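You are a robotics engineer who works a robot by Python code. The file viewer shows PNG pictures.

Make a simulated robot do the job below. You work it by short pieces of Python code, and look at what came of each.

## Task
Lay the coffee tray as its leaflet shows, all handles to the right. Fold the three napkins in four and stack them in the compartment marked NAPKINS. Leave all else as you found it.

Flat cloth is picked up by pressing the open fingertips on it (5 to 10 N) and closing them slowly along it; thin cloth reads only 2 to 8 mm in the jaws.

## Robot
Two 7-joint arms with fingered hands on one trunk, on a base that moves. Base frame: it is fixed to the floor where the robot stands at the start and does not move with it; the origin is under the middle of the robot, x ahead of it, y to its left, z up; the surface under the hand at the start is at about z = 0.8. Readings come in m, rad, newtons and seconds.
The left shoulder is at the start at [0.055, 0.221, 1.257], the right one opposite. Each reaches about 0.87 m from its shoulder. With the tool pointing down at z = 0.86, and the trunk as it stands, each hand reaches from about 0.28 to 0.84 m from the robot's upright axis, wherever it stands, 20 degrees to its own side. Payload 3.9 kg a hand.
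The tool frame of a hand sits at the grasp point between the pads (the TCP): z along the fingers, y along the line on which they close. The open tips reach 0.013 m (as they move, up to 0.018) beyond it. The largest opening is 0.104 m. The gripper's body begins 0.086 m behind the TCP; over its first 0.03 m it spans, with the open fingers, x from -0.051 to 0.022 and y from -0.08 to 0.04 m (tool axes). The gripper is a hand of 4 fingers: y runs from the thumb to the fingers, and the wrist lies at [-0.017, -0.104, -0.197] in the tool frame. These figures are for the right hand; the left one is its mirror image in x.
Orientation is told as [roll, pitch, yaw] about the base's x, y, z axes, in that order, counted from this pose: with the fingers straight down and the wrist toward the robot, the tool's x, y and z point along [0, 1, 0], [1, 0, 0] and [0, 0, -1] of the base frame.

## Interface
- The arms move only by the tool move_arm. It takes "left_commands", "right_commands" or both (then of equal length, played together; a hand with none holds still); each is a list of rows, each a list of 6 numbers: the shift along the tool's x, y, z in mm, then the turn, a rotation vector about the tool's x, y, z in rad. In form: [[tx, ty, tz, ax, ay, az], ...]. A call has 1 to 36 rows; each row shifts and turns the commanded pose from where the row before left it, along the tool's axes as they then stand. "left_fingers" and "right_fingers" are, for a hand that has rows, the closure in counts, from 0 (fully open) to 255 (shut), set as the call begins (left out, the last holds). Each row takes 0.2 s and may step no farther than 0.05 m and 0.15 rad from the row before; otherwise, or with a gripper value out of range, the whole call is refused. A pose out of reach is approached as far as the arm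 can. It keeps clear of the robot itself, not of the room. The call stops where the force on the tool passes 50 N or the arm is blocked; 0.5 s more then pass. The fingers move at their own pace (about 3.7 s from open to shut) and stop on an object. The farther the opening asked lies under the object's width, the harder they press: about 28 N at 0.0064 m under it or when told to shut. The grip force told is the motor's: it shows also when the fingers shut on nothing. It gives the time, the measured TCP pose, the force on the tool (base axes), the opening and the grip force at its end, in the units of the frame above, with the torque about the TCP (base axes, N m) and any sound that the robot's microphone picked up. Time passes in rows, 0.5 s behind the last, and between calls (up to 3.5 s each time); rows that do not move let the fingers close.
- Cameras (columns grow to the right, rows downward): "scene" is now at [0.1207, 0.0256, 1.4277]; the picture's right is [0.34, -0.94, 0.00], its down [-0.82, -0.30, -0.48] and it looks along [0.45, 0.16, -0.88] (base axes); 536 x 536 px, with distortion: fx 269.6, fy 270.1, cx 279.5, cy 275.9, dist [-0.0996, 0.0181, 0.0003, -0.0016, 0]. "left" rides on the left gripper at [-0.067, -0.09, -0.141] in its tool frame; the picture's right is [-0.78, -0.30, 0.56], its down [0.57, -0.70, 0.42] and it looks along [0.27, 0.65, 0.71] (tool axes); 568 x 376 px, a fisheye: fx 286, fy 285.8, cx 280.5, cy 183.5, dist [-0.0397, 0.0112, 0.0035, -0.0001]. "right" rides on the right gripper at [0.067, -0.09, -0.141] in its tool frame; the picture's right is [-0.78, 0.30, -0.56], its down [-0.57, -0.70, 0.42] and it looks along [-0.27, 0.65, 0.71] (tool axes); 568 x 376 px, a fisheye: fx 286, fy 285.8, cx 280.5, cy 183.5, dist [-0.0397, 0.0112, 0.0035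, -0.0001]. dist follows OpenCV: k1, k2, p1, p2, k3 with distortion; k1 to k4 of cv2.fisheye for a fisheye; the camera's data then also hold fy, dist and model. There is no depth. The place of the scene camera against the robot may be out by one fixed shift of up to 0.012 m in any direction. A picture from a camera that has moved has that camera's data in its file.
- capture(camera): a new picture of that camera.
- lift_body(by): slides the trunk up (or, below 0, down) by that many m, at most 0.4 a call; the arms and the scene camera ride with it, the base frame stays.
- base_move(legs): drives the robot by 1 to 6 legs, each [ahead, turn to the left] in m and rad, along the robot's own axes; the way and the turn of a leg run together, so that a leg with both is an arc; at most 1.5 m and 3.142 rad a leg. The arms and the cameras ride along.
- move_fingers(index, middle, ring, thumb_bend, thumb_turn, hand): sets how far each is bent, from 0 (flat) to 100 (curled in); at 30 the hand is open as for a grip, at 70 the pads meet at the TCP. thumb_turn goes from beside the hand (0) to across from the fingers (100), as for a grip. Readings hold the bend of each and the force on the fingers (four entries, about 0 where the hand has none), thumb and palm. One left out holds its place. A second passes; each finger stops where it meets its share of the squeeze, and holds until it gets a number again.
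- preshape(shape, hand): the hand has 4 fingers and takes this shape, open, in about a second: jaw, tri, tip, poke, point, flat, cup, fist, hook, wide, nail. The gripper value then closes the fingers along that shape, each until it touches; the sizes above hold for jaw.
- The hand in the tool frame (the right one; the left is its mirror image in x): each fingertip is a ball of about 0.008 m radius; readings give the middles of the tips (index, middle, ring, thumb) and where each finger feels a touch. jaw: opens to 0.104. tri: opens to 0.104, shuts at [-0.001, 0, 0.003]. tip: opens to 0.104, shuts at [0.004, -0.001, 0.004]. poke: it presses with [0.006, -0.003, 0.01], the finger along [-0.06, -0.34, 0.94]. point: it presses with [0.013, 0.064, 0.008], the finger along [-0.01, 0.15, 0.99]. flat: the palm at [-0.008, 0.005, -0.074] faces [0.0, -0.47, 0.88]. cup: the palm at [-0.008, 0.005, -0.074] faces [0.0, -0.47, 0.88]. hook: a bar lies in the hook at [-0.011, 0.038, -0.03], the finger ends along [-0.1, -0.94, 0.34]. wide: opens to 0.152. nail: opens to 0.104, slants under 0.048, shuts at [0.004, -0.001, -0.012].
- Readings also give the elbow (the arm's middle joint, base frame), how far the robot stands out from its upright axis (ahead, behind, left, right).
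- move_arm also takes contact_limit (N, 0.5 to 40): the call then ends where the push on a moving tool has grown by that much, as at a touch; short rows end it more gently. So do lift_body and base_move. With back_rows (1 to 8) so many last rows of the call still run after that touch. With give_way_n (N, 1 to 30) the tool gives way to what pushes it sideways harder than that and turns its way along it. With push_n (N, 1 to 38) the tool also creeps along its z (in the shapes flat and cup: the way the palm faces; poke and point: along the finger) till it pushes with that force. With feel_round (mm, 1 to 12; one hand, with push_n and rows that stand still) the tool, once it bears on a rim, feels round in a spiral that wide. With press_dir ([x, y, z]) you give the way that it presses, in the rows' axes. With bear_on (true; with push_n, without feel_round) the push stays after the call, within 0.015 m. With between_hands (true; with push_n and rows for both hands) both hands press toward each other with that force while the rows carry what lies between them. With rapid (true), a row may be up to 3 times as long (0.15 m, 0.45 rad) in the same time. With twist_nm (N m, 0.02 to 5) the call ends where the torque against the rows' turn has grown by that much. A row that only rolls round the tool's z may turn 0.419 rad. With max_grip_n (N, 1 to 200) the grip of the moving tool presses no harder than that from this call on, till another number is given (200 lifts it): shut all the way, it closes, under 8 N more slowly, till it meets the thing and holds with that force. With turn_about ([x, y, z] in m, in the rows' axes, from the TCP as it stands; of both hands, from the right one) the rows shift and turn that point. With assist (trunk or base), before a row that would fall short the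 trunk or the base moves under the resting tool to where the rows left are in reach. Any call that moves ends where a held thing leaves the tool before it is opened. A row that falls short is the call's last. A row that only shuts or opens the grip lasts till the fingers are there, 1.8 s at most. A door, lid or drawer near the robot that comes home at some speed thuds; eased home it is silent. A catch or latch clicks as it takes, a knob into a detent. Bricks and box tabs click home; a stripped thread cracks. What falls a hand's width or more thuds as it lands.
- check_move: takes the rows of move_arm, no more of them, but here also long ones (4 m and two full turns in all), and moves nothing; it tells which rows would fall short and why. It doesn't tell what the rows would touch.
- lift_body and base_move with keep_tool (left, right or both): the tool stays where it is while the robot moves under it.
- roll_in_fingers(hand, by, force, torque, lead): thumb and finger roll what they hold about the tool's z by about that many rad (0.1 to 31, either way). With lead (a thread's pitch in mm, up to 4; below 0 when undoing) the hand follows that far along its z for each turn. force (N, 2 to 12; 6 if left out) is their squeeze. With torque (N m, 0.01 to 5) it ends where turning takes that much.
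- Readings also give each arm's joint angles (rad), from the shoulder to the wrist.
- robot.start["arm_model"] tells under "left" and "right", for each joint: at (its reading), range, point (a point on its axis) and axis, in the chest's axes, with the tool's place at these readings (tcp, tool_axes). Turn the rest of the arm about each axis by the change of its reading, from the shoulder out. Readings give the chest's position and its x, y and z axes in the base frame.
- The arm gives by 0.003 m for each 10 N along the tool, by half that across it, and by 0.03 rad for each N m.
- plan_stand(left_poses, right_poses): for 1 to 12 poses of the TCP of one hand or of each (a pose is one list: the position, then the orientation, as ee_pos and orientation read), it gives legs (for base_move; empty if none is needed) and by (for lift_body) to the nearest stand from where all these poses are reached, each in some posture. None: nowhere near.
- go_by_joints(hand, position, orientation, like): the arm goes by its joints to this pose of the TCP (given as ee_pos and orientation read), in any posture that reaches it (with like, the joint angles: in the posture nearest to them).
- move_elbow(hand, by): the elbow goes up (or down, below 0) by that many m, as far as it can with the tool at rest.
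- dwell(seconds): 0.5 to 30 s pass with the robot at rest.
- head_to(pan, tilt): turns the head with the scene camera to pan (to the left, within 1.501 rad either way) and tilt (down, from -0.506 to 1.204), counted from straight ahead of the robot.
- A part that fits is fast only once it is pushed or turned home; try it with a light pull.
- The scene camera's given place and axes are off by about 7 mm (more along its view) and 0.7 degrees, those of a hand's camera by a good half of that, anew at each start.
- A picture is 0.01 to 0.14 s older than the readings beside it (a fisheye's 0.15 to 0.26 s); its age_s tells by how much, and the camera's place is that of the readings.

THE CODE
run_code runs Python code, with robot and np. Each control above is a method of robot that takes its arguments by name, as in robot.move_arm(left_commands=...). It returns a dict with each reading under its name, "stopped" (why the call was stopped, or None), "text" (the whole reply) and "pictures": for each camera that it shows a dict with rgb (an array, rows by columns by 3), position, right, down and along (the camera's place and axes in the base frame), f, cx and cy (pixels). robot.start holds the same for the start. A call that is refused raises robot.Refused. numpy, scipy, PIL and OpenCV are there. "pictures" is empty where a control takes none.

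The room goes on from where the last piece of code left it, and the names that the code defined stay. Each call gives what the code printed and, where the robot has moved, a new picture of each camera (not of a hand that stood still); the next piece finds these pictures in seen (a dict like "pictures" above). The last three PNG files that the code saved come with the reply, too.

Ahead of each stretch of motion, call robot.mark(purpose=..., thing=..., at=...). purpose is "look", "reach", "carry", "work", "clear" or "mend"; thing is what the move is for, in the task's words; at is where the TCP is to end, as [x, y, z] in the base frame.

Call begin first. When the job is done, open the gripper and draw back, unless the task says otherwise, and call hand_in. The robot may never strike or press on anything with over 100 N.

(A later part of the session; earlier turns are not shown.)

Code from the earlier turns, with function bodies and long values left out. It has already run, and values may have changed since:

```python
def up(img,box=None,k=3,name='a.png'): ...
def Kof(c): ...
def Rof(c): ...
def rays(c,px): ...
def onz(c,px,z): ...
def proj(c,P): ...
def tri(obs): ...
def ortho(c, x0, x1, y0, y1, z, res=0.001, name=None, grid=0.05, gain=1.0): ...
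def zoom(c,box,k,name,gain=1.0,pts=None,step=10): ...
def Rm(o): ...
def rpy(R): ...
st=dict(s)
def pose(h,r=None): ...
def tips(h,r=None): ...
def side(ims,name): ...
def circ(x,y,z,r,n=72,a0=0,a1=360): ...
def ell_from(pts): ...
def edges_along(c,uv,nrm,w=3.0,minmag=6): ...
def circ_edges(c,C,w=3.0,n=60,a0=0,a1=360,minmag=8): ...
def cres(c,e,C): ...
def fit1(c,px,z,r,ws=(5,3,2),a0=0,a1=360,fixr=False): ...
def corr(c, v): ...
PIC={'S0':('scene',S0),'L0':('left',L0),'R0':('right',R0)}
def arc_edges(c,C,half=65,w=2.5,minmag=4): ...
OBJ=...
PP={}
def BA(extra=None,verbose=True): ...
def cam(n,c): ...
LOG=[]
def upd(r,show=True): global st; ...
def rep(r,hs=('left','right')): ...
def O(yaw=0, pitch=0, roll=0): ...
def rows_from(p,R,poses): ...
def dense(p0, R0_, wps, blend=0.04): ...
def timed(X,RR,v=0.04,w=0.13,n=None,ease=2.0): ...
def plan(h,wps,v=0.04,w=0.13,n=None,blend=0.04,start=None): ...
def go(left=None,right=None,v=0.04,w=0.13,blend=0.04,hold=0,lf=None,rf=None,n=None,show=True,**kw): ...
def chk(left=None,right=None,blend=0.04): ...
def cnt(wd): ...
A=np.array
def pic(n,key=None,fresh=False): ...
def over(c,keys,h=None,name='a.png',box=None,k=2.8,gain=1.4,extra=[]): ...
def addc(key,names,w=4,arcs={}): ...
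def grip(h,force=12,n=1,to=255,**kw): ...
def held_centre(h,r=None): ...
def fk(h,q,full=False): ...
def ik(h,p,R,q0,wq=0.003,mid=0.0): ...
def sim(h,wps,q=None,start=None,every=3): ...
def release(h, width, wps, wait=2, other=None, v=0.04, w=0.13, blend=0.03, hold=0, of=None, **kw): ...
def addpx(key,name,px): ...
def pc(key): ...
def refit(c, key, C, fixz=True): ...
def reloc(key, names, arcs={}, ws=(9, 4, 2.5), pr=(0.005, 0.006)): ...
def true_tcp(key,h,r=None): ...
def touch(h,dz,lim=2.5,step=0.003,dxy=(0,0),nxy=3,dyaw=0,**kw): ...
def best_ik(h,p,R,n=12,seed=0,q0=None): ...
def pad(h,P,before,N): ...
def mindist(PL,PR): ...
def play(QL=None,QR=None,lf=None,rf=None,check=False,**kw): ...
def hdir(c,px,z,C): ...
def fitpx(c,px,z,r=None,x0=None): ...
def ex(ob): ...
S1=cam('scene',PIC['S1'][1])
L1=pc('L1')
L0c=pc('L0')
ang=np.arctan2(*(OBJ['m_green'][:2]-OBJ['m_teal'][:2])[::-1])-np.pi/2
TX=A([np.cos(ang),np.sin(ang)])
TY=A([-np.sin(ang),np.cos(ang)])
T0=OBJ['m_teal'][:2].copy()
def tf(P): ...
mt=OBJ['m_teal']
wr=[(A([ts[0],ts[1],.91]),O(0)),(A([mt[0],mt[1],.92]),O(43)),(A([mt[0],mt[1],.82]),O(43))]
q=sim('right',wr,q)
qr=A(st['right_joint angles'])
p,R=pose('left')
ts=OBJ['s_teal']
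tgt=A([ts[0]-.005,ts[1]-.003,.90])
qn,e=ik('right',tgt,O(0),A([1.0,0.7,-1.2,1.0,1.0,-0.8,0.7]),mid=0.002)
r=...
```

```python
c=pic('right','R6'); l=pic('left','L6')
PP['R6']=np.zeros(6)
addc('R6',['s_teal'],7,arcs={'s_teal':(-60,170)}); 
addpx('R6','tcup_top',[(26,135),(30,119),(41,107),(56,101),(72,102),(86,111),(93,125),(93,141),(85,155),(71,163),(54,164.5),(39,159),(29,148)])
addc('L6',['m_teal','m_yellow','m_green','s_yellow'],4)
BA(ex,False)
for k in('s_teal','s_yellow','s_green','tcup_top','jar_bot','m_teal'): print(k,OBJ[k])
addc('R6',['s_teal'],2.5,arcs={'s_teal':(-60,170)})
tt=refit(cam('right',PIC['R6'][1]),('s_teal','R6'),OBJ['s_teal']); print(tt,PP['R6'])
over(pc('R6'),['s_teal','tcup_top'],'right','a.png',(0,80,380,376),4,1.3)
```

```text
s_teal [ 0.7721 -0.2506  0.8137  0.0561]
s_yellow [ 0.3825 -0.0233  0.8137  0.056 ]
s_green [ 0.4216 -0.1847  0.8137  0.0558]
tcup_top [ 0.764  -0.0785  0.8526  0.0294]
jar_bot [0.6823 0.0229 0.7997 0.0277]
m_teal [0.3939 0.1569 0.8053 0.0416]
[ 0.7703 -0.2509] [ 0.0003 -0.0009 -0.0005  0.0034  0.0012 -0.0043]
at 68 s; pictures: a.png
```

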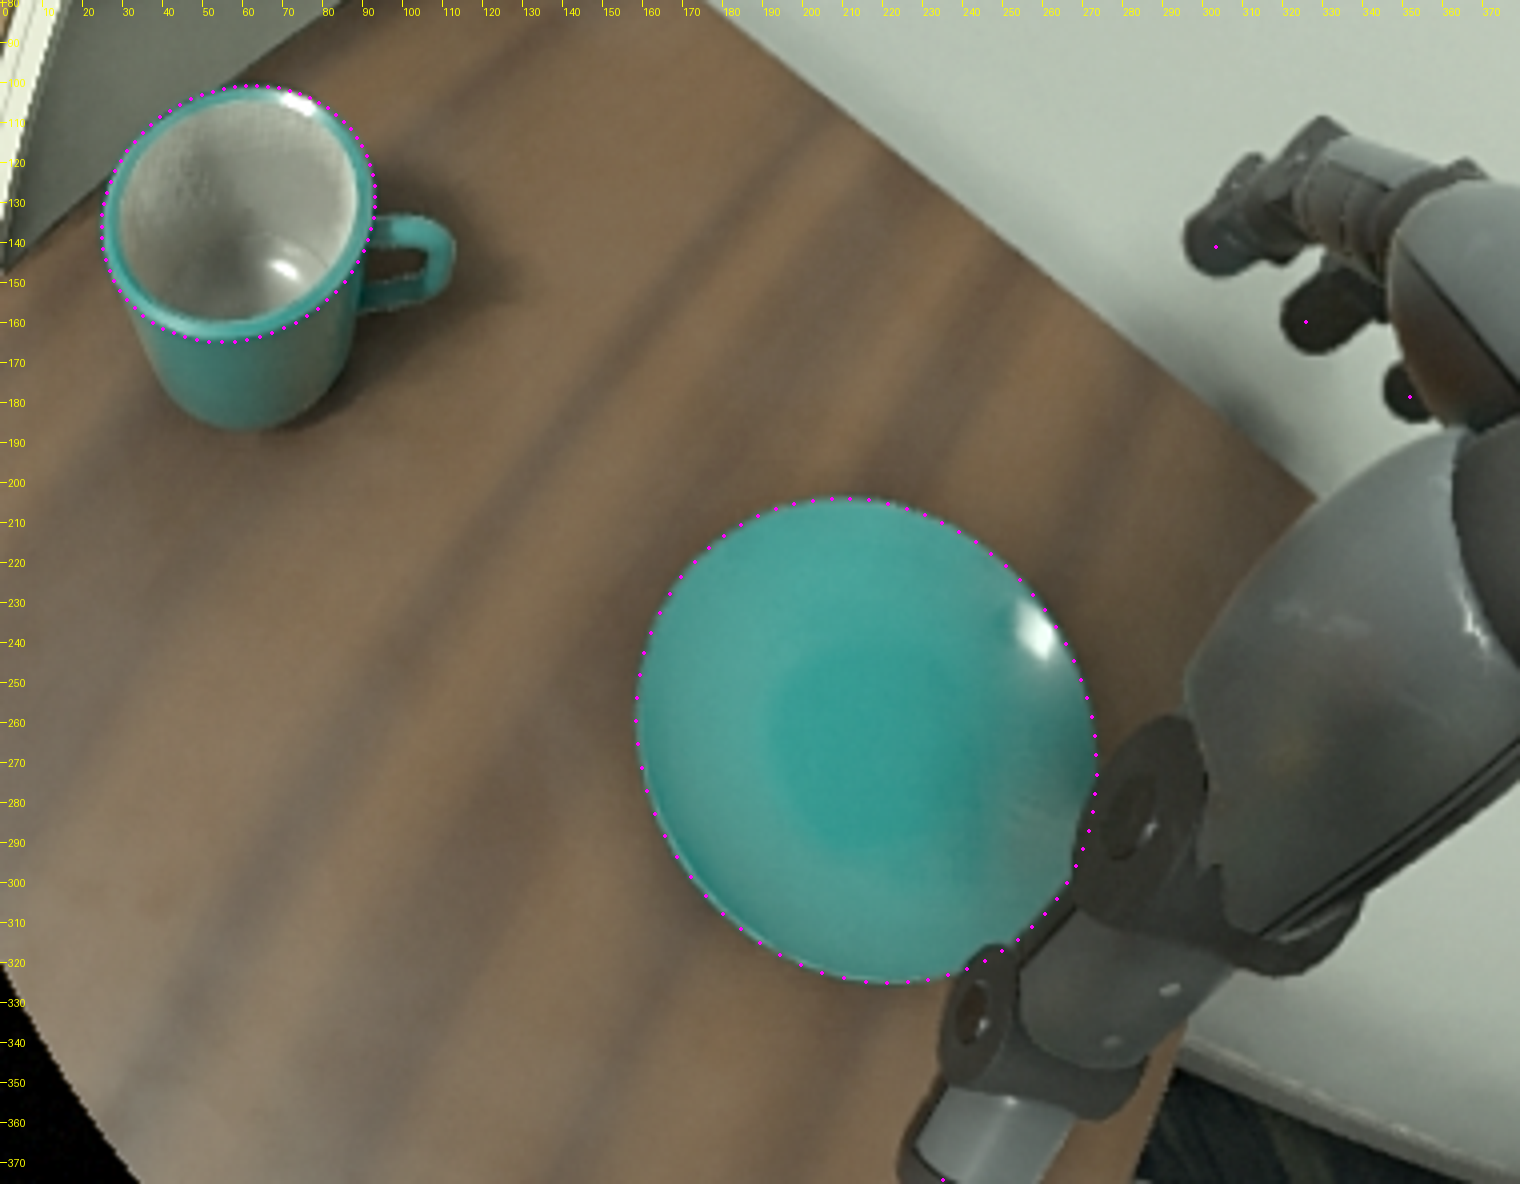

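```python
def cntw(wd): return int(np.clip(round(255*(1-wd/0.152)),0,255))
r=go(right=[(A([tt[0],tt[1]+.005,.826]),O(0))],v=0.025,rf=cntw(.128)); print(r['right_fingertips'],r['right_bend'])
```

```text
t 69.8 stopped: None
  left [0.4391 0.4199 0.9702] [  0.    0.2 -34.7] F [0.1, -0.2, -0.1] w 0.0619 g 0.0 ff [0.1, 0.0, 0.0, 0.1, 0.0, 0.0] el [0.067, 0.4941, 1.357]
  right [ 0.7706 -0.2466  0.8256] [-0.3 -0.3  0.4] F [0.0, 0.1, 0.8] w 0.1323 g 1.2 ff [0.0, 0.1, 0.0, 0.0, 0.0, 0.0] el [0.333, -0.3038, 1.131]
  > right joints allow a turn about the tool's z of: [0.698, -0.175]
[[0.0139, 0.0703, -0.0053], [-0.0108, 0.0735, -0.0045], [-0.0361, 0.0727, -0.007], [0.0, -0.0727, -0.0052]] [23.0, 23.0, 22.0, 9.0, 97.0]
at 70 s; pictures: scene, right
```

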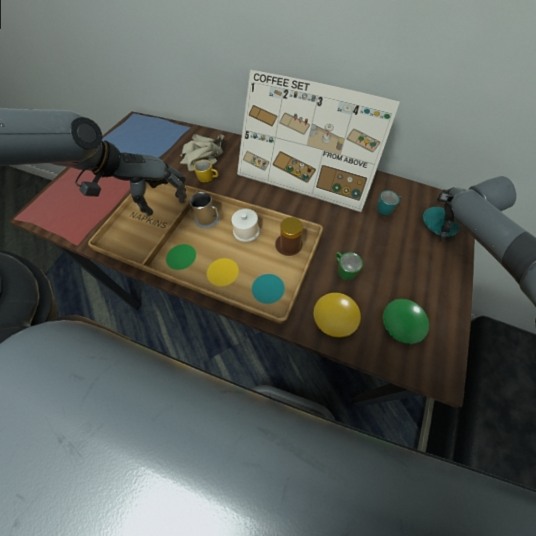

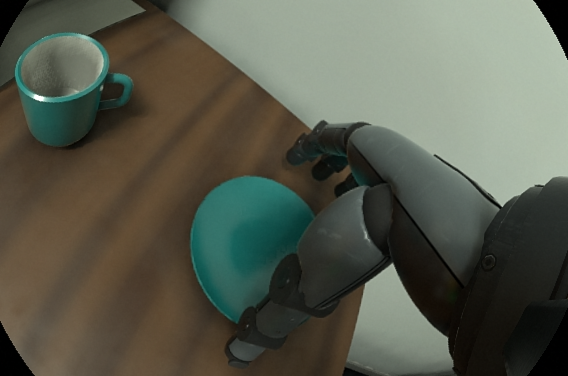

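```python
r=touch('right',0.03,2.0,0.003); zt=r['right_ee_pos'][2]; print(r['right_fingertips'])
if r['stopped']:
    r=upd(robot.move_arm(right_commands=[[0,0,-3.,0,0,0],[0,0,-2.5,0,0,0]]+[[0]*6]*4,right_fingers=255,max_grip_n=12)); print(r['right_fingertips'],r['right_bend'])
```

```text
t 72.3 stopped: stopped in row 10 (right hand): the force on the tool changed by as much as was asked; the commanded pose now lies on the row's line, as far along as the tool got
  left [0.4389 0.4199 0.9702] [  0.    0.2 -34.7] F [0.0, 0.2, -0.1] w 0.0619 g 0.0 ff [0.0, 0.0, 0.1, 0.1, 0.1, 0.1] el [0.067, 0.4941, 1.357]
  right [ 0.7711 -0.2461  0.8025] [-0.3 -0.3  0.4] F [0.2, -0.1, 0.6] w 0.1269 g 0.2 ff [0.0, 0.0, 0.0, 0.0, 0.7, 0.0] el [0.338, -0.2762, 1.1248]
  > right joints allow a turn about the tool's z of: [0.524, 0.0]
  > stopped in row 10 (right hand): the force on the tool changed by as much as was asked; the commanded pose now lies on the row's line, as far along as the tool got
[[0.0133, 0.0708, -0.005], [-0.0109, 0.0723, -0.0039], [-0.0361, 0.0727, -0.007], [-0.0004, -0.0709, -0.0038]]
t 74.0 stopped: None
  left [0.4389 0.42   0.9701] [  0.    0.2 -34.7] F [0.1, 0.1, -0.1] w 0.0619 g 0.0 ff [0.0, 0.1, 0.0, 0.0, 0.0, 0.0] el [0.067, 0.4941, 1.357]
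  right [ 0.7724 -0.2468  0.8094] [-0.3 -0.7  0.4] F [1.2, -0.1, 3.0] w 0.1072 g 0.0 ff [0.3, 2.7, 0.8, 0.0, 0.9, 0.0] el [0.3359, -0.2852, 1.126]
  > right joints allow a turn about the tool's z of: [0.524, 0.0]
[[0.0124, 0.0588, 0.0029], [-0.0109, 0.0548, 0.003], [-0.0341, 0.0465, -0.0001], [-0.0006, -0.0675, -0.0035]] [30.0, 34.0, 40.0, 9.0, 97.0]
at 74 s; pictures: scene, right
```

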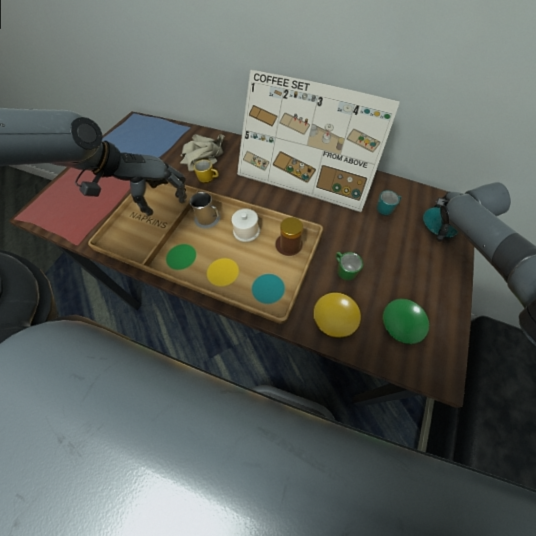

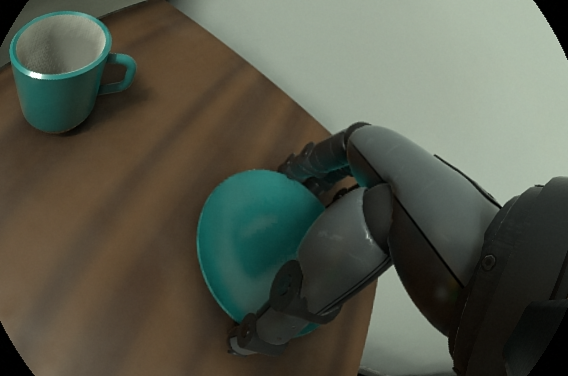

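```python
r=upd(robot.dwell(seconds=0.5)); print(r['right_fingertips'],r['right_bend'],tips('right'))
print([l for l in r['text'].split('\n') if 'touch' in l])
c=pic('right',fresh=True); zoom(c,(180,140,380,376),5,'a.png',1.6,proj(c,tips('right')))
```

```text
t 74.5 stopped: None
  left [0.4386 0.42   0.9703] [  0.1   0.1 -34.7] F [0.0, 0.0, -0.4] w 0.0619 g 0.1 ff [0.1, 0.0, 0.0, 0.1, 0.1, 0.0] el [0.067, 0.4941, 1.357]
  right [ 0.7716 -0.2469  0.8095] [-0.4 -0.7  0.4] F [-1.2, 0.0, 3.4] w 0.106 g 11.4 ff [2.4, 6.4, 0.0, 0.1, 5.8, 0.0] el [0.3359, -0.2852, 1.126]
[[0.0119, 0.0588, 0.0026], [-0.0116, 0.0528, 0.0033], [-0.0343, 0.0497, -0.0001], [0.001, -0.0652, -0.0021]] [31.0, 35.0, 38.0, 13.0, 97.0] [[ 0.8303 -0.2346  0.8075]
 [ 0.8245 -0.2582  0.8069]
 [ 0.8215 -0.2808  0.8104]
 [ 0.7064 -0.2463  0.8108]]
['right_touch: [[0.0095, 0.0487, -0.0031], [-0.0093, 0.0514, 0.0053], -, [0.0004, -0.0578, -0.0051]]']
at 75 s; pictures: scene, a.png
```

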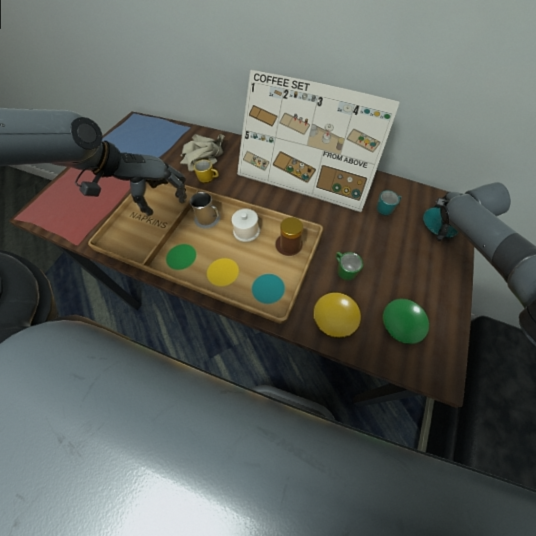

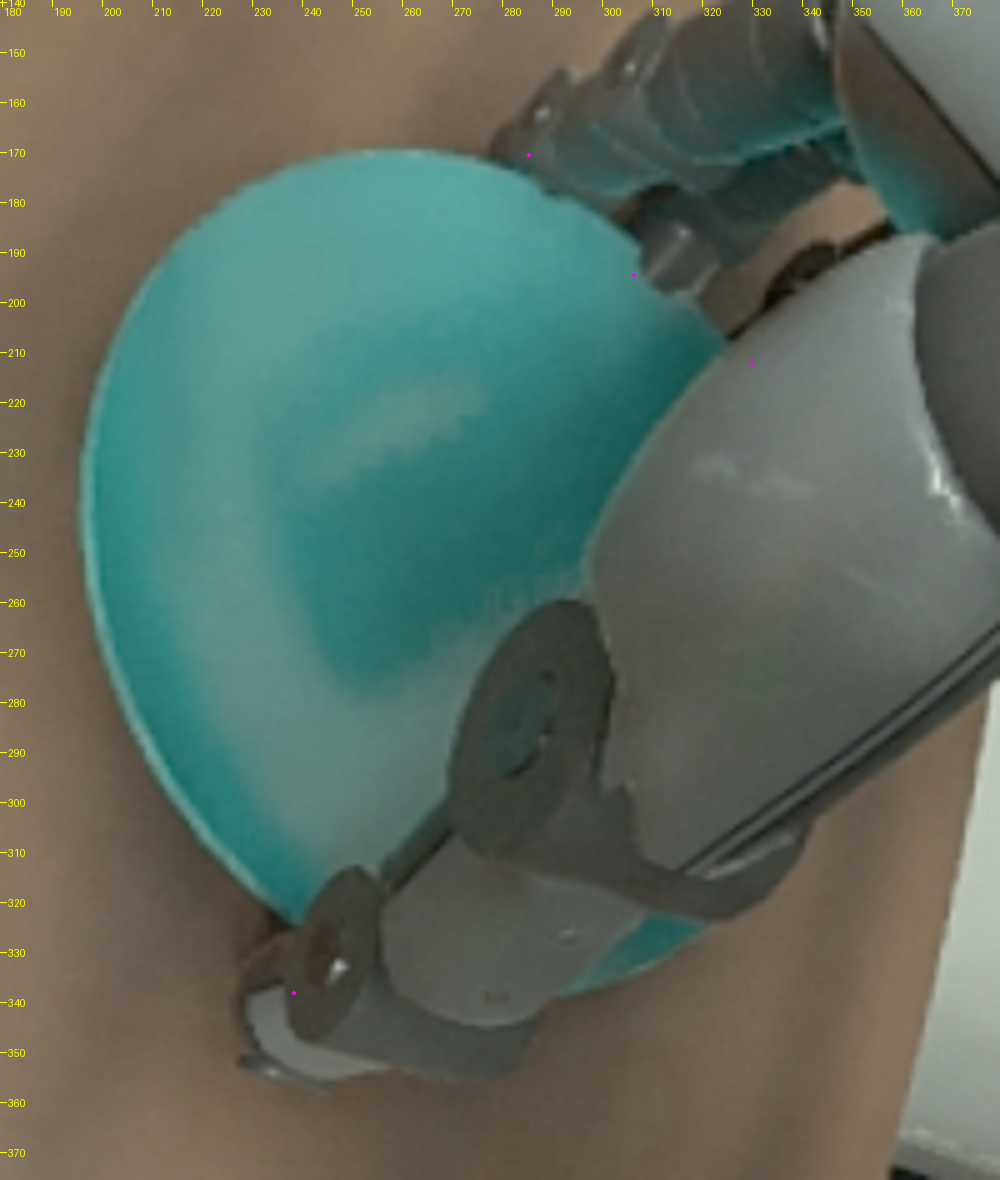

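```python
p,R=pose('right'); mt=OBJ['m_teal']
def off(yaw,xy): return (O(yaw)@A([xy[0],xy[1],0]))[:2]
t=mt[:2]-off(43,(-0.004,-0.004))
robot.mark(purpose='carry',thing='teal saucer',at=[t[0],t[1],.816])
r=go(right=[(p+[0,0,.018],O(0.4,-0.3))],v=0.008)
if not r['stopped'] and r['right_grip_width']>0.095:
    r=go(right=[(A([p[0]-.01,p[1],.905]),O(2)),(A([.43,.0,.905]),O(33)),(A([t[0],t[1],.90]),O(43)),(A([t[0],t[1],.845]),O(43))],v=0.035,blend=0.05,hold=1)
    print(r['right_fingertips'],r.get('right_touch'))
    c=pic('right','R7',fresh=True); over(c,['m_teal','m_yellow','m_green'],'right','a.png',(0,60,400,376),4,1.2)
```

```text
t 76.0 stopped: None
  left [0.4393 0.42   0.9701] [  0.    0.2 -34.7] F [0.2, 0.4, -0.1] w 0.0619 g 0.1 ff [0.0, 0.0, 0.0, 0.0, 0.0, 0.0] el [0.067, 0.4941, 1.357]
  right [ 0.7712 -0.2466  0.8249] [0.  0.4 0.4] F [-0.2, 0.0, -0.9] w 0.1031 g 12.2 ff [6.6, 5.8, 1.2, 0.0, 13.9, 0.1] el [0.3351, -0.2989, 1.131]
  > right joints allow a turn about the tool's z of: [0.698, -0.175]
t 78.1 stopped: stopped in row 8 (right hand): the held thing left the tool; the commanded pose is now the measured one
  left [0.4391 0.4198 0.9701] [  0.    0.2 -34.7] F [-0.3, 0.0, -0.3] w 0.0619 g 0.0 ff [0.1, 0.0, 0.0, 0.0, 0.0, 0.0] el [0.0669, 0.4939, 1.3578]
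  right [ 0.6279 -0.1475  0.9055] [ 0.  -0.3 14.3] F [0.1, 0.1, 0.1] w 0.0755 g 0.0 ff [0.0, 0.0, 0.0, 0.1, 0.1, 0.0] el [0.2651, -0.4171, 1.143]
  > right joints allow a turn about the tool's z of: [2.618, -2.094]
  > stopped in row 8 (right hand): the held thing left the tool; the commanded pose is now the measured one
[[0.011, 0.048, 0.0056], [-0.011, 0.0388, 0.0038], [-0.0324, 0.0422, 0.0011], [0.0, -0.046, 0.0035]] None
at 78 s; pictures: scene, right, a.png
```

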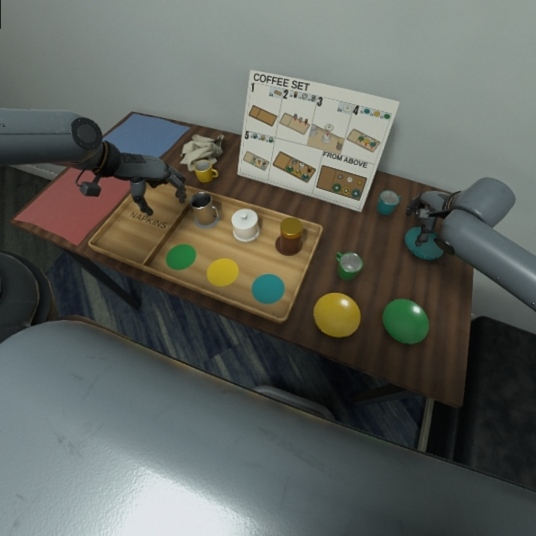

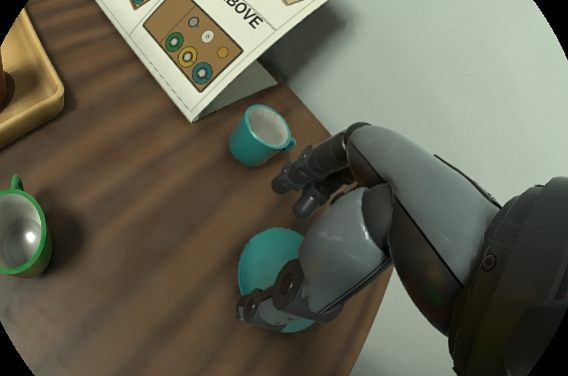

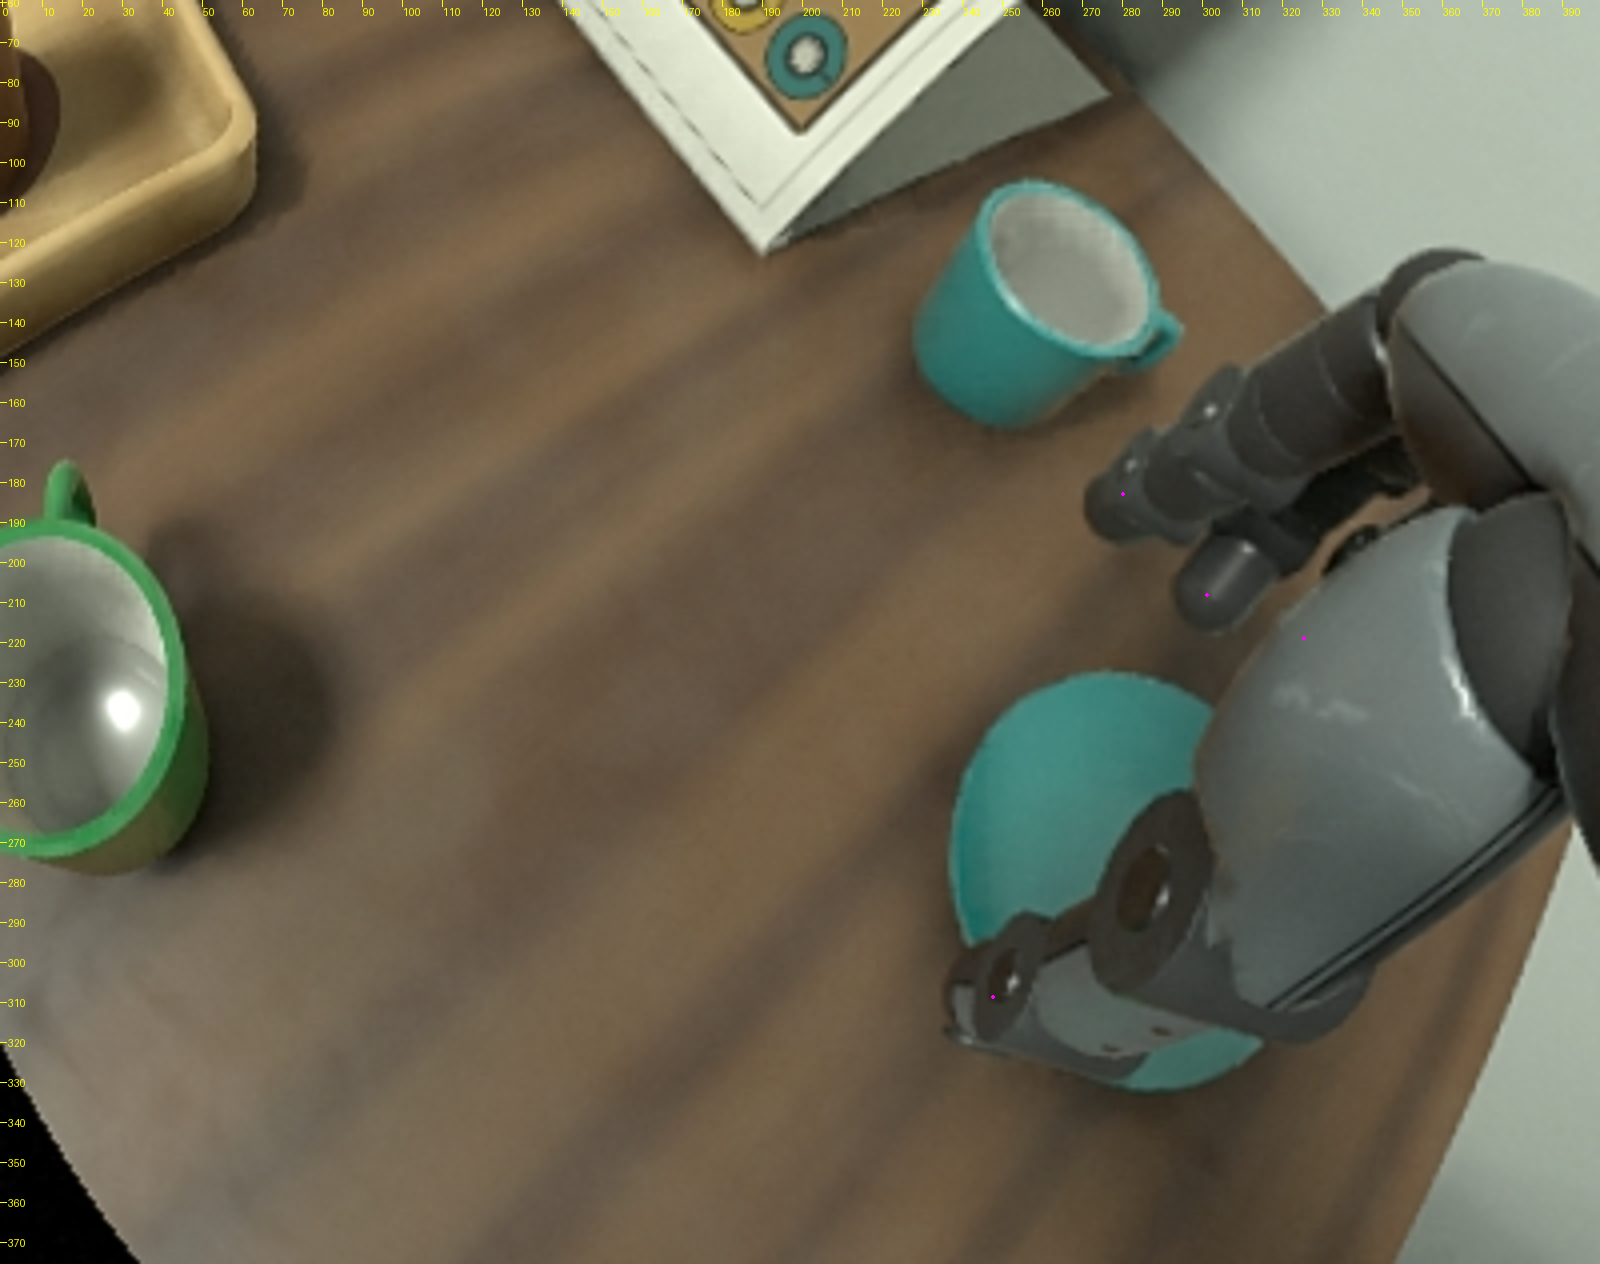

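```python
for r in LOG[-3:]:
    print([l for l in r['text'].split('\n') if l.startswith(('right_touch','right_fingertips','right_bend','right_finger f','right_ft','right_grasp')) or 'sound' in l or 'heard' in l])
print(LOG[-1].keys())
sc=pic('scene'); zoom(sc,(390,205,460,275),12,'a.png',1.6)
C,e=fit1(sc,(424,243),.8137,.056,a0=100,a1=260); print(C,len(e))
c=cam('right',PIC['R7'][1]); C2,e2=fit1(c,(283,279),.8137,.056,a0=10,a1=110); print(C2)
print(fitpx(c,[(298,234),(278,227),(258,233),(243,249),(237,272),(241,293),(282,331),(298,330.5),(313,321)],.8137))
```

```text
['right_ft_torque: [-0.01, -0.15, -0.02]', 'right_grasp_force: 11.4', 'right_bend: [31.0, 35.0, 38.0, 13.0, 97.0]', 'right_finger forces: [2.4, 6.4, 0.0, 0.1, 5.8, 0.0]', 'right_fingertips: [[0.0119, 0.0588, 0.0026], [-0.0116, 0.0528, 0.0033], [-0.0343, 0.0497, -0.0001], [0.001, -0.0652, -0.0021]]', 'right_touch: [[0.0095, 0.0487, -0.0031], [-0.0093, 0.0514, 0.0053], -, [0.0004, -0.0578, -0.0051]]']
['right_ft_torque: [0.01, -0.02, 0.0]', 'right_grasp_force: 12.2', 'right_bend: [31.0, 35.0, 38.0, 40.0, 97.0]', 'right_finger forces: [6.6, 5.8, 1.2, 0.0, 13.9, 0.1]', 'right_fingertips: [[0.0119, 0.0588, 0.0026], [-0.011, 0.0539, 0.0036], [-0.0343, 0.0497, -0.0001], [0.0002, -0.0634, 0.0003]]', 'right_touch: [[0.0104, 0.0496, -0.0026], [-0.0096, 0.051, -0.0032], [-0.0303, 0.0457, -0.0024], [0.0003, -0.0573, -0.002]]']
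['right_ft_torque: [-0.01, 0.01, 0.0]', 'right_grasp_force: 0.0', 'right_bend: [37.0, 46.0, 43.0, 42.0, 99.0]', 'right_finger forces: [0.0, 0.0, 0.0, 0.1, 0.1, 0.0]', 'right_fingertips: [[0.011, 0.048, 0.0056], [-0.011, 0.0388, 0.0038], [-0.0324, 0.0422, 0.0011], [0.0, -0.046, 0.0035]]']
dict_keys(['stopped', 'text', 'time_s', 'left_ee_pos', 'left_orientation', 'left_force', 'left_ft_torque', 'left_grip_width', 'left_grasp_force', 'left_shape', 'left_bend', 'left_finger forces', 'left_fingertips', 'left_joint angles', 'left_elbow', 'right_ee_pos', 'right_orientation', 'right_force', 'right_ft_torque', 'right_grip_width', 'right_grasp_force', 'right_shape', 'right_bend', 'right_finger forces', 'right_fingertips', 'right_joint angles', 'right_elbow', "right joints allow a turn about the tool's z of", 'trunk travel left (down, up)', 'robot x, y, heading', 'stands out', 'chest position', 'chest axes', 'head pan, tilt', 'stopped in row 8 (right hand)'])
[ 0.672  -0.2067  0.8137  0.0563] 60
[ 0.6707 -0.207   0.8137  0.056 ]
(array([ 0.6713, -0.2067,  0.0554]), 0.0006)
at 78 s; pictures: a.png
```

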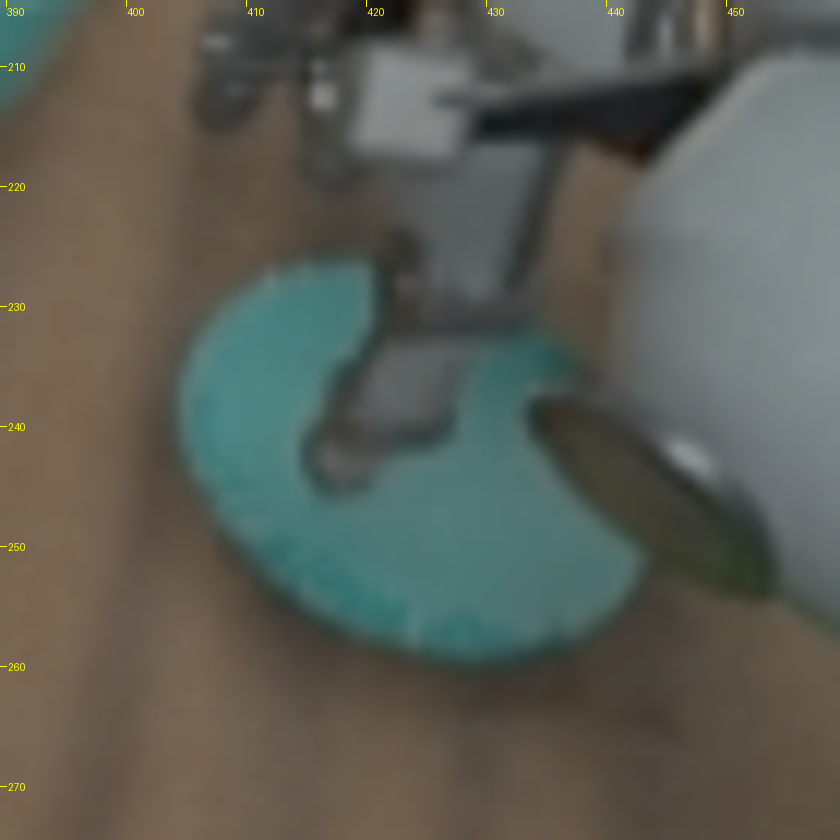

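```python
for r in LOG:
    for h in('left','right'):
        if r.get(h+'_grasp_force',0)>3: print(r['time_s'],h,r[h+'_shape'],r[h+'_grasp_force'],r[h+'_bend'],np.array(r[h+'_fingertips'])[[0,1,3],1:].tolist(),[l[len(h)+7:] for l in r['text'].split('\n') if l.startswith(h+'_touch')])
seenb=set()
for r in LOG:
    for h in('left','right'):
        if r.get(h+'_grasp_force',9)<1.5 and tuple(r[h+'_bend']) not in seenb:
            seenb.add(tuple(r[h+'_bend'])); print(h,r[h+'_shape'],r[h+'_grip_width'],r[h+'_bend'],np.array(r[h+'_fingertips'])[[0,1,3],1:].tolist())
```

```text
6.6 right tri 12.2 [52.0, 52.0, 98.0, 51.0, 100.0] [[0.0312, 0.0045], [0.0309, 0.0043], [-0.0345, 0.0031]] [' [[0.0081, 0.0244, 0.0033], [-0.0095, 0.026, 0.0038], -, [-0.0001, -0.0282, 0.0027]]']
8.9 right tri 12.0 [52.0, 52.0, 100.0, 51.0, 100.0] [[0.0312, 0.0045], [0.0309, 0.0043], [-0.0345, 0.0031]] [' [[0.0077, 0.0253, 0.0046], [-0.0093, 0.0251, 0.0037], -, [0.0002, -0.0282, 0.003]]']
10.8 right tri 11.8 [52.0, 52.0, 100.0, 51.0, 100.0] [[0.0312, 0.0045], [0.0309, 0.0043], [-0.0353, 0.003]] [' [[0.0081, 0.0254, 0.0037], [-0.0093, 0.0259, 0.0046], -, [0.0001, -0.0293, 0.0027]]']
18.0 right tri 12.4 [47.0, 48.0, 99.0, 48.0, 100.0] [[0.037, 0.0039], [0.0376, 0.0037], [-0.0389, 0.0038]] [' [[0.0092, 0.0318, 0.0046], [-0.0092, 0.0317, 0.0033], -, [0.0008, -0.0331, 0.0027]]']
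22.2 right tri 12.0 [47.0, 48.0, 100.0, 47.0, 100.0] [[0.0374, 0.0037], [0.0376, 0.0037], [-0.0389, 0.0038]] [' [[0.0091, 0.0322, 0.004], [-0.0089, 0.0325, 0.004], -, [-0.0001, -0.0326, 0.0034]]']
24.2 right tri 11.6 [47.0, 48.0, 100.0, 47.0, 99.0] [[0.0374, 0.0037], [0.036, 0.0038], [-0.0395, 0.0029]] [' [[0.0089, 0.0315, 0.0036], [-0.0085, 0.0302, 0.0039], -, [0.0018, -0.0335, 0.0028]]']
25.1 right tri 12.0 [47.0, 48.0, 100.0, 47.0, 99.0] [[0.0374, 0.0037], [0.036, 0.0038], [-0.0395, 0.0029]] [' [[0.0094, 0.0329, 0.0034], [-0.0093, 0.0307, 0.0038], -, [0.0024, -0.033, 0.0032]]']
36.6 left tri 13.5 [53.0, 53.0, 99.0, 52.0, 100.0] [[0.0295, 0.0035], [0.0302, 0.0037], [-0.0331, 0.0029]] [' [[-0.0089, 0.0252, 0.0032], [0.0088, 0.0253, 0.0037], -, [-0.0007, -0.0273, 0.0025]]']
42.6 left tri 13.6 [52.0, 53.0, 100.0, 52.0, 100.0] [[0.0295, 0.0035], [0.0294, 0.0047], [-0.0331, 0.0032]] [' [[-0.0091, 0.0243, 0.0038], [0.0089, 0.0242, 0.0031], -, [-0.0015, -0.0262, 0.0037]]']
44.5 left tri 14.1 [53.0, 53.0, 100.0, 52.0, 100.0] [[0.0295, 0.0035], [0.0294, 0.0047], [-0.0325, 0.0032]] [' [[-0.0092, 0.0252, 0.0041], [0.009, 0.0237, 0.0037], -, [0.0002, -0.0265, 0.003]]']
53.8 left tri 6.9 [67.0, 70.0, 95.0, 65.0, 100.0] [[0.0123, 0.0035], [0.0072, 0.0041], [-0.0183, 0.0028]] [' [-, [0.006, 0.0042, 0.0094], -, [-0.0003, -0.0115, 0.0031]]']
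54.3 left tri 5.5 [67.0, 70.0, 98.0, 64.0, 100.0] [[0.0123, 0.0035], [0.0088, 0.0026], [-0.0165, 0.0031]] [' [[-0.0043, 0.0081, 0.0044], [0.0068, 0.0049, 0.0051], -, [0.0002, -0.0089, 0.002]]']
57.0 left tri 8.1 [67.0, 70.0, 100.0, 66.0, 100.0] [[0.0123, 0.0035], [0.0088, 0.0026], [-0.0146, 0.0028]] [' [[-0.0046, 0.0069, 0.0026], [0.0059, 0.0054, 0.0035], -, [0.0007, -0.009, 0.0021]]']
59.4 left tri 8.2 [67.0, 70.0, 100.0, 65.0, 100.0] [[0.0123, 0.0035], [0.0074, 0.0043], [-0.0146, 0.0028]] [' [[-0.0046, 0.0088, 0.0038], [0.0058, 0.0052, 0.0032], -, [-0.0004, -0.0083, 0.0016]]']
74.5 right wide 11.4 [31.0, 35.0, 38.0, 13.0, 97.0] [[0.0588, 0.0026], [0.0528, 0.0033], [-0.0652, -0.0021]] [' [[0.0095, 0.0487, -0.0031], [-0.0093, 0.0514, 0.0053], -, [0.0004, -0.0578, -0.0051]]']
76.0 right wide 12.2 [31.0, 35.0, 38.0, 40.0, 97.0] [[0.0588, 0.0026], [0.0539, 0.0036], [-0.0634, 0.0003]] [' [[0.0104, 0.0496, -0.0026], [-0.0096, 0.051, -0.0032], [-0.0303, 0.0457, -0.0024], [0.0003, -0.0573, -0.002]]']
left jaw 0.1036 [30.0, 30.0, 30.0, 30.0, 98.0] [[0.059, 0.0034], [0.0599, 0.0053], [-0.06, 0.001]]
right tri 0.104 [30.0, 30.0, 93.0, 30.0, 98.0] [[0.0592, 0.0023], [0.0591, 0.0038], [-0.0603, 0.001]]
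right tri 0.0823 [39.0, 38.0, 95.0, 38.0, 99.0] [[0.0479, 0.0046], [0.0485, 0.0036], [-0.0484, 0.0032]]
right tri 0.0826 [38.0, 38.0, 95.0, 38.0, 99.0] [[0.0487, 0.0042], [0.0485, 0.0036], [-0.0484, 0.0032]]
right tri 0.0927 [33.0, 34.0, 95.0, 35.0, 98.0] [[0.0554, 0.0042], [0.055, 0.0043], [-0.0554, 0.0033]]
left tri 0.1038 [30.0, 30.0, 92.0, 30.0, 98.0] [[0.059, 0.0034], [0.0599, 0.0053], [-0.06, 0.001]]
left tri 0.0877 [36.0, 36.0, 95.0, 37.0, 98.0] [[0.051, 0.0039], [0.0521, 0.0038], [-0.0535, 0.0029]]
right tri 0.0921 [33.0, 34.0, 95.0, 36.0, 98.0] [[0.0546, 0.0045], [0.0545, 0.0044], [-0.0559, 0.0023]]
left tri 0.08 [40.0, 40.0, 95.0, 39.0, 99.0] [[0.0461, 0.0032], [0.0464, 0.0039], [-0.0473, 0.0034]]
left tri 0.0333 [57.0, 57.0, 95.0, 58.0, 100.0] [[0.0245, 0.0038], [0.0245, 0.0042], [-0.0249, 0.0026]]
left tri 0.0619 [47.0, 47.0, 95.0, 45.0, 100.0] [[0.0381, 0.0044], [0.038, 0.0036], [-0.0387, 0.003]]
right wide 0.151 [15.0, 16.0, 21.0, 0.0, 96.0] [[0.0819, -0.014], [0.0834, -0.0125], [-0.0844, -0.0136]]
right wide 0.152 [14.0, 16.0, 13.0, 0.0, 96.0] [[0.0819, -0.014], [0.0839, -0.0124], [-0.0844, -0.0136]]
right wide 0.1323 [23.0, 23.0, 22.0, 9.0, 97.0] [[0.0703, -0.0053], [0.0735, -0.0045], [-0.0727, -0.0052]]
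right wide 0.1269 [23.0, 23.0, 22.0, 0.0, 97.0] [[0.0708, -0.005], [0.0723, -0.0039], [-0.0709, -0.0038]]
right wide 0.1072 [30.0, 34.0, 40.0, 9.0, 97.0] [[0.0588, 0.0029], [0.0548, 0.003], [-0.0675, -0.0035]]
right wide 0.0755 [37.0, 46.0, 43.0, 42.0, 99.0] [[0.048, 0.0056], [0.0388, 0.0038], [-0.046, 0.0035]]
at 78 s; pictures: none, as the robot has not moved
```

```python
def toolcam(h,c=None,r=None):
    c=c or pic(h,fresh=True); p,R=pose(h,r); d=dict(c)
    d['position']=R.T@(c['position']-p)
    for k in('right','down','along'): d[k]=R.T@c[k]
    return d
TCR=toolcam('right'); TCL=toolcam('left')
def onx(c,px,x):
    d=rays(c,px)[0]; p=c['position']; return (p+d*(x-p[0])/d[0])
for nm,mcp,ip,tip in [('wide',(283,285),(243,333),(-.0844,-.0136)),('saucer',(284,283),(244,331),(-.0652,-.0021)),('open',(285,277),(248,311),(-.0603,.001)),('46',(285,282),(251,304),(-.046,.0035))]:
    for x in (0.008,0.011):
        a=onx(TCR,ip,x); print(nm,x,onx(TCR,mcp,x+.002)[1:],a[1:],tip,'splay',np.degrees(np.arctan2(a[1]-tip[0],tip[1]-a[2])).round(),np.hypot(a[1]-tip[0],tip[1]-a[2]).round(4))
ims=[zoom(pc(k),(215,130,375,376),3.2,None,1.8,step=20) for k in('R0','R6','R7')]
side(ims,'a.png')
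```

```text
wide 0.008 [-0.0426 -0.0438] [-0.0646 -0.0197] (-0.0844, -0.0136) splay 73.0 0.0207
wide 0.011 [-0.045  -0.0492] [-0.0658 -0.0261] (-0.0844, -0.0136) splay 56.0 0.0224
saucer 0.008 [-0.0416 -0.0441] [-0.0635 -0.0199] (-0.0652, -0.0021) splay 5.0 0.0179
saucer 0.011 [-0.0441 -0.0494] [-0.0648 -0.0263] (-0.0652, -0.0021) splay 1.0 0.0242
open 0.008 [-0.0384 -0.0432] [-0.0523 -0.0158] (-0.0603, 0.001) splay 26.0 0.0186
open 0.011 [-0.0411 -0.0486] [-0.0541 -0.0224] (-0.0603, 0.001) splay 15.0 0.0242
46 0.008 [-0.0412 -0.0446] [-0.0483 -0.0161] (-0.046, 0.0035) splay -7.0 0.0197
46 0.011 [-0.0437 -0.0499] [-0.0503 -0.0227] (-0.046, 0.0035) splay -9.0 0.0265
at 81 s; pictures: a.png
```

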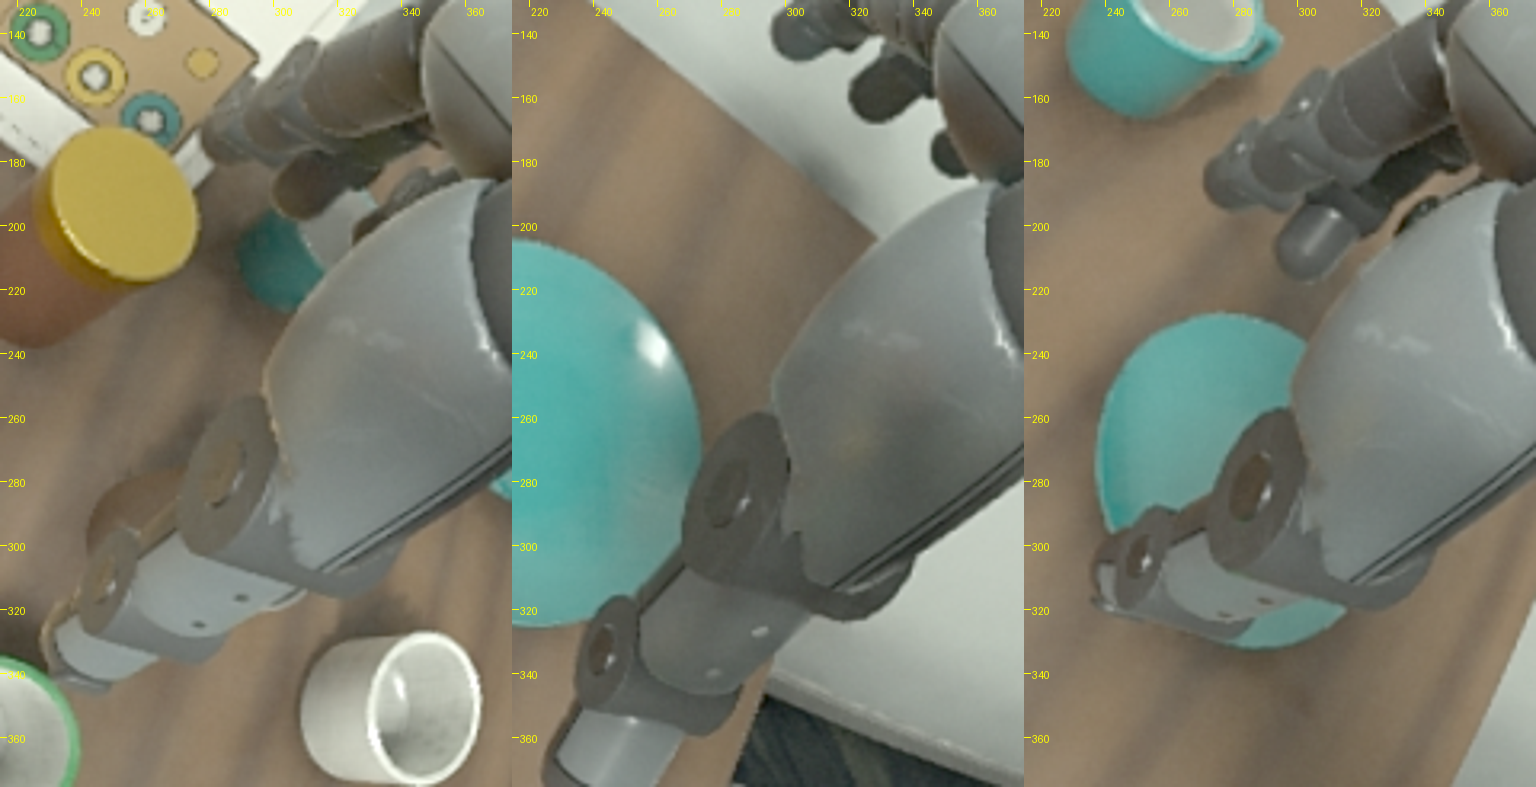

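```python
ts2=A([.6712,-.2068]); t=ts2-off(14,(-0.004,0.0))
robot.mark(purpose='mend',thing='teal saucer',at=[t[0],t[1],.809])
r=go(right=[(A([t[0],t[1],.88]),O(14,-2)),(A([t[0],t[1],.8105]),O(14,-2))],v=0.012,rf=cntw(.126),blend=0.02,hold=1)
def tch(r,h='right'):
    print('   tips',r[h+'_fingertips'],r[h+'_bend'],[l for l in r['text'].split('\n') if l.startswith(h+'_touch')])
tch(r); print(tips('right'))
```

```text
t 83.7 stopped: None
  left [0.4391 0.4199 0.9701] [  0.    0.2 -34.7] F [0.1, -0.1, 0.1] w 0.0619 g 0.0 ff [0.0, 0.0, 0.0, 0.0, 0.1, 0.1] el [0.0669, 0.4939, 1.3578]
  right [ 0.6701 -0.2028  0.8104] [-0.2 -2.  13.8] F [0.2, 0.0, 0.1] w 0.1273 g 0.0 ff [0.0, 0.0, 0.0, 0.0, 0.0, 0.1] el [0.265, -0.3922, 1.1082]
  > right joints allow a turn about the tool's z of: [1.92, -0.349]
   tips [[0.0123, 0.0693, -0.0034], [-0.0118, 0.0711, -0.0028], [-0.036, 0.0703, -0.0057], [0.0005, -0.0711, -0.0042]] [25.0, 24.0, 23.0, 2.0, 97.0] []
[[ 0.7343 -0.1743  0.8162]
 [ 0.7418 -0.1973  0.8157]
 [ 0.7467 -0.221   0.8187]
 [ 0.6008 -0.2193  0.8121]]
at 84 s; pictures: scene, right
```

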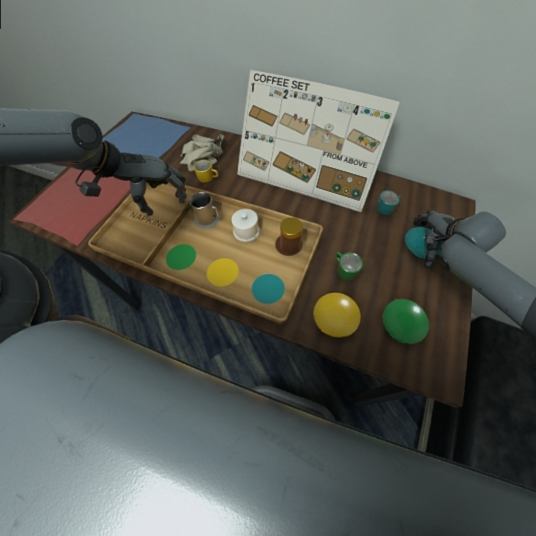

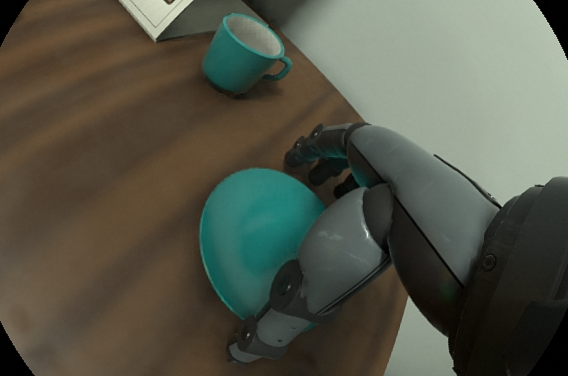

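```python
r=upd(robot.move_arm(right_commands=[[0,0,1.,0,0,0],[0,0,1.2,0,0,0]]+[[0]*6]*9,right_fingers=255,max_grip_n=8)); tch(r); print(tips('right'))
```

```text
t 86.4 stopped: None
  left [0.4388 0.42   0.9701] [  0.    0.2 -34.7] F [0.1, -0.1, -0.1] w 0.0619 g 0.0 ff [0.0, 0.0, 0.0, 0.0, 0.0, 0.1] el [0.0669, 0.4939, 1.3578]
  right [ 0.671  -0.2025  0.8103] [-0.2 -2.5 13.8] F [1.5, 0.3, 3.5] w 0.1134 g 1.6 ff [0.0, 3.9, 0.0, 0.0, 0.4, 0.0] el [0.2649, -0.3911, 1.1071]
  > right joints allow a turn about the tool's z of: [1.92, -0.349]
   tips [[0.0125, 0.0588, 0.0033], [-0.011, 0.047, 0.0047], [-0.0331, 0.0411, -0.0003], [-0.0013, -0.0773, -0.0066]] [30.0, 40.0, 45.0, 0.0, 97.0] ['right_touch: [-, [-0.0088, 0.0475, 0.0099], -, [0.0004, -0.0646, -0.01]]']
[[ 0.7252 -0.1763  0.8096]
 [ 0.7194 -0.2019  0.8077]
 [ 0.7188 -0.2248  0.8125]
 [ 0.596  -0.2222  0.8135]]
at 86 s; pictures: scene, right
```

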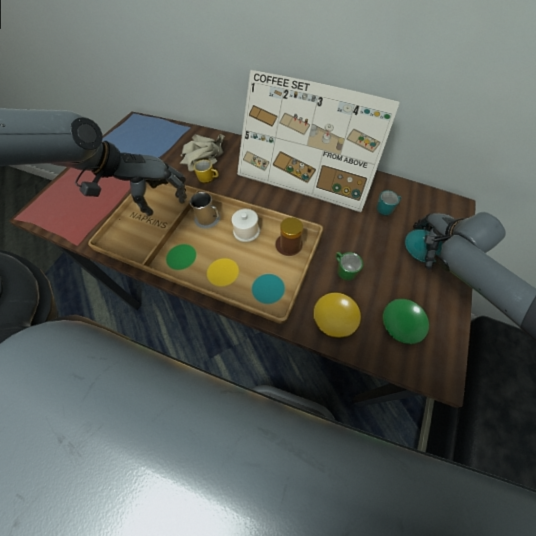

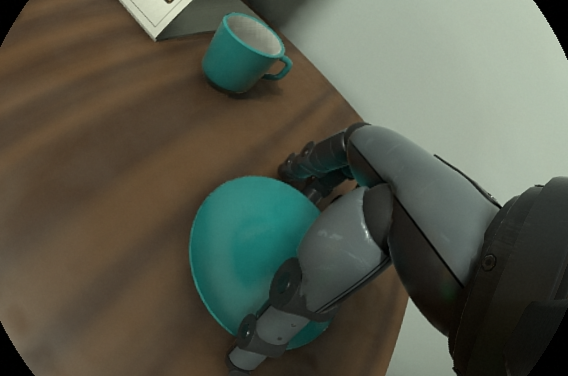

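```python
r=upd(robot.dwell(seconds=1.0)); tch(r); print(tips('right'))
c=pic('right',fresh=True); zoom(c,(180,140,380,376),4,'a.png',1.6,proj(c,tips('right')))
```

```text
t 87.4 stopped: None
  left [0.4386 0.42   0.9703] [  0.1   0.1 -34.7] F [-0.3, 0.1, -0.1] w 0.0619 g 0.2 ff [0.0, 0.0, 0.1, 0.0, 0.1, 0.0] el [0.0669, 0.4939, 1.3578]
  right [ 0.6702 -0.2025  0.8106] [-0.2 -2.2 13.8] F [0.5, -0.1, 4.9] w 0.1115 g 7.8 ff [1.7, 4.8, 0.0, 0.0, 4.6, 0.0] el [0.2651, -0.392, 1.107]
   tips [[0.0118, 0.0541, 0.0037], [-0.011, 0.047, 0.0047], [-0.0344, 0.0461, 0.0003], [-0.0002, -0.0728, -0.0056]] [33.0, 40.0, 41.0, 2.0, 97.0] ['right_touch: [[0.0106, 0.0421, -0.007], [-0.0093, 0.0463, 0.0054], -, [0.0008, -0.0615, -0.0083]]']
[[ 0.72   -0.1781  0.8089]
 [ 0.7186 -0.2019  0.8077]
 [ 0.7232 -0.2249  0.8122]
 [ 0.5994 -0.2201  0.8134]]
at 87 s; pictures: scene, a.png
```

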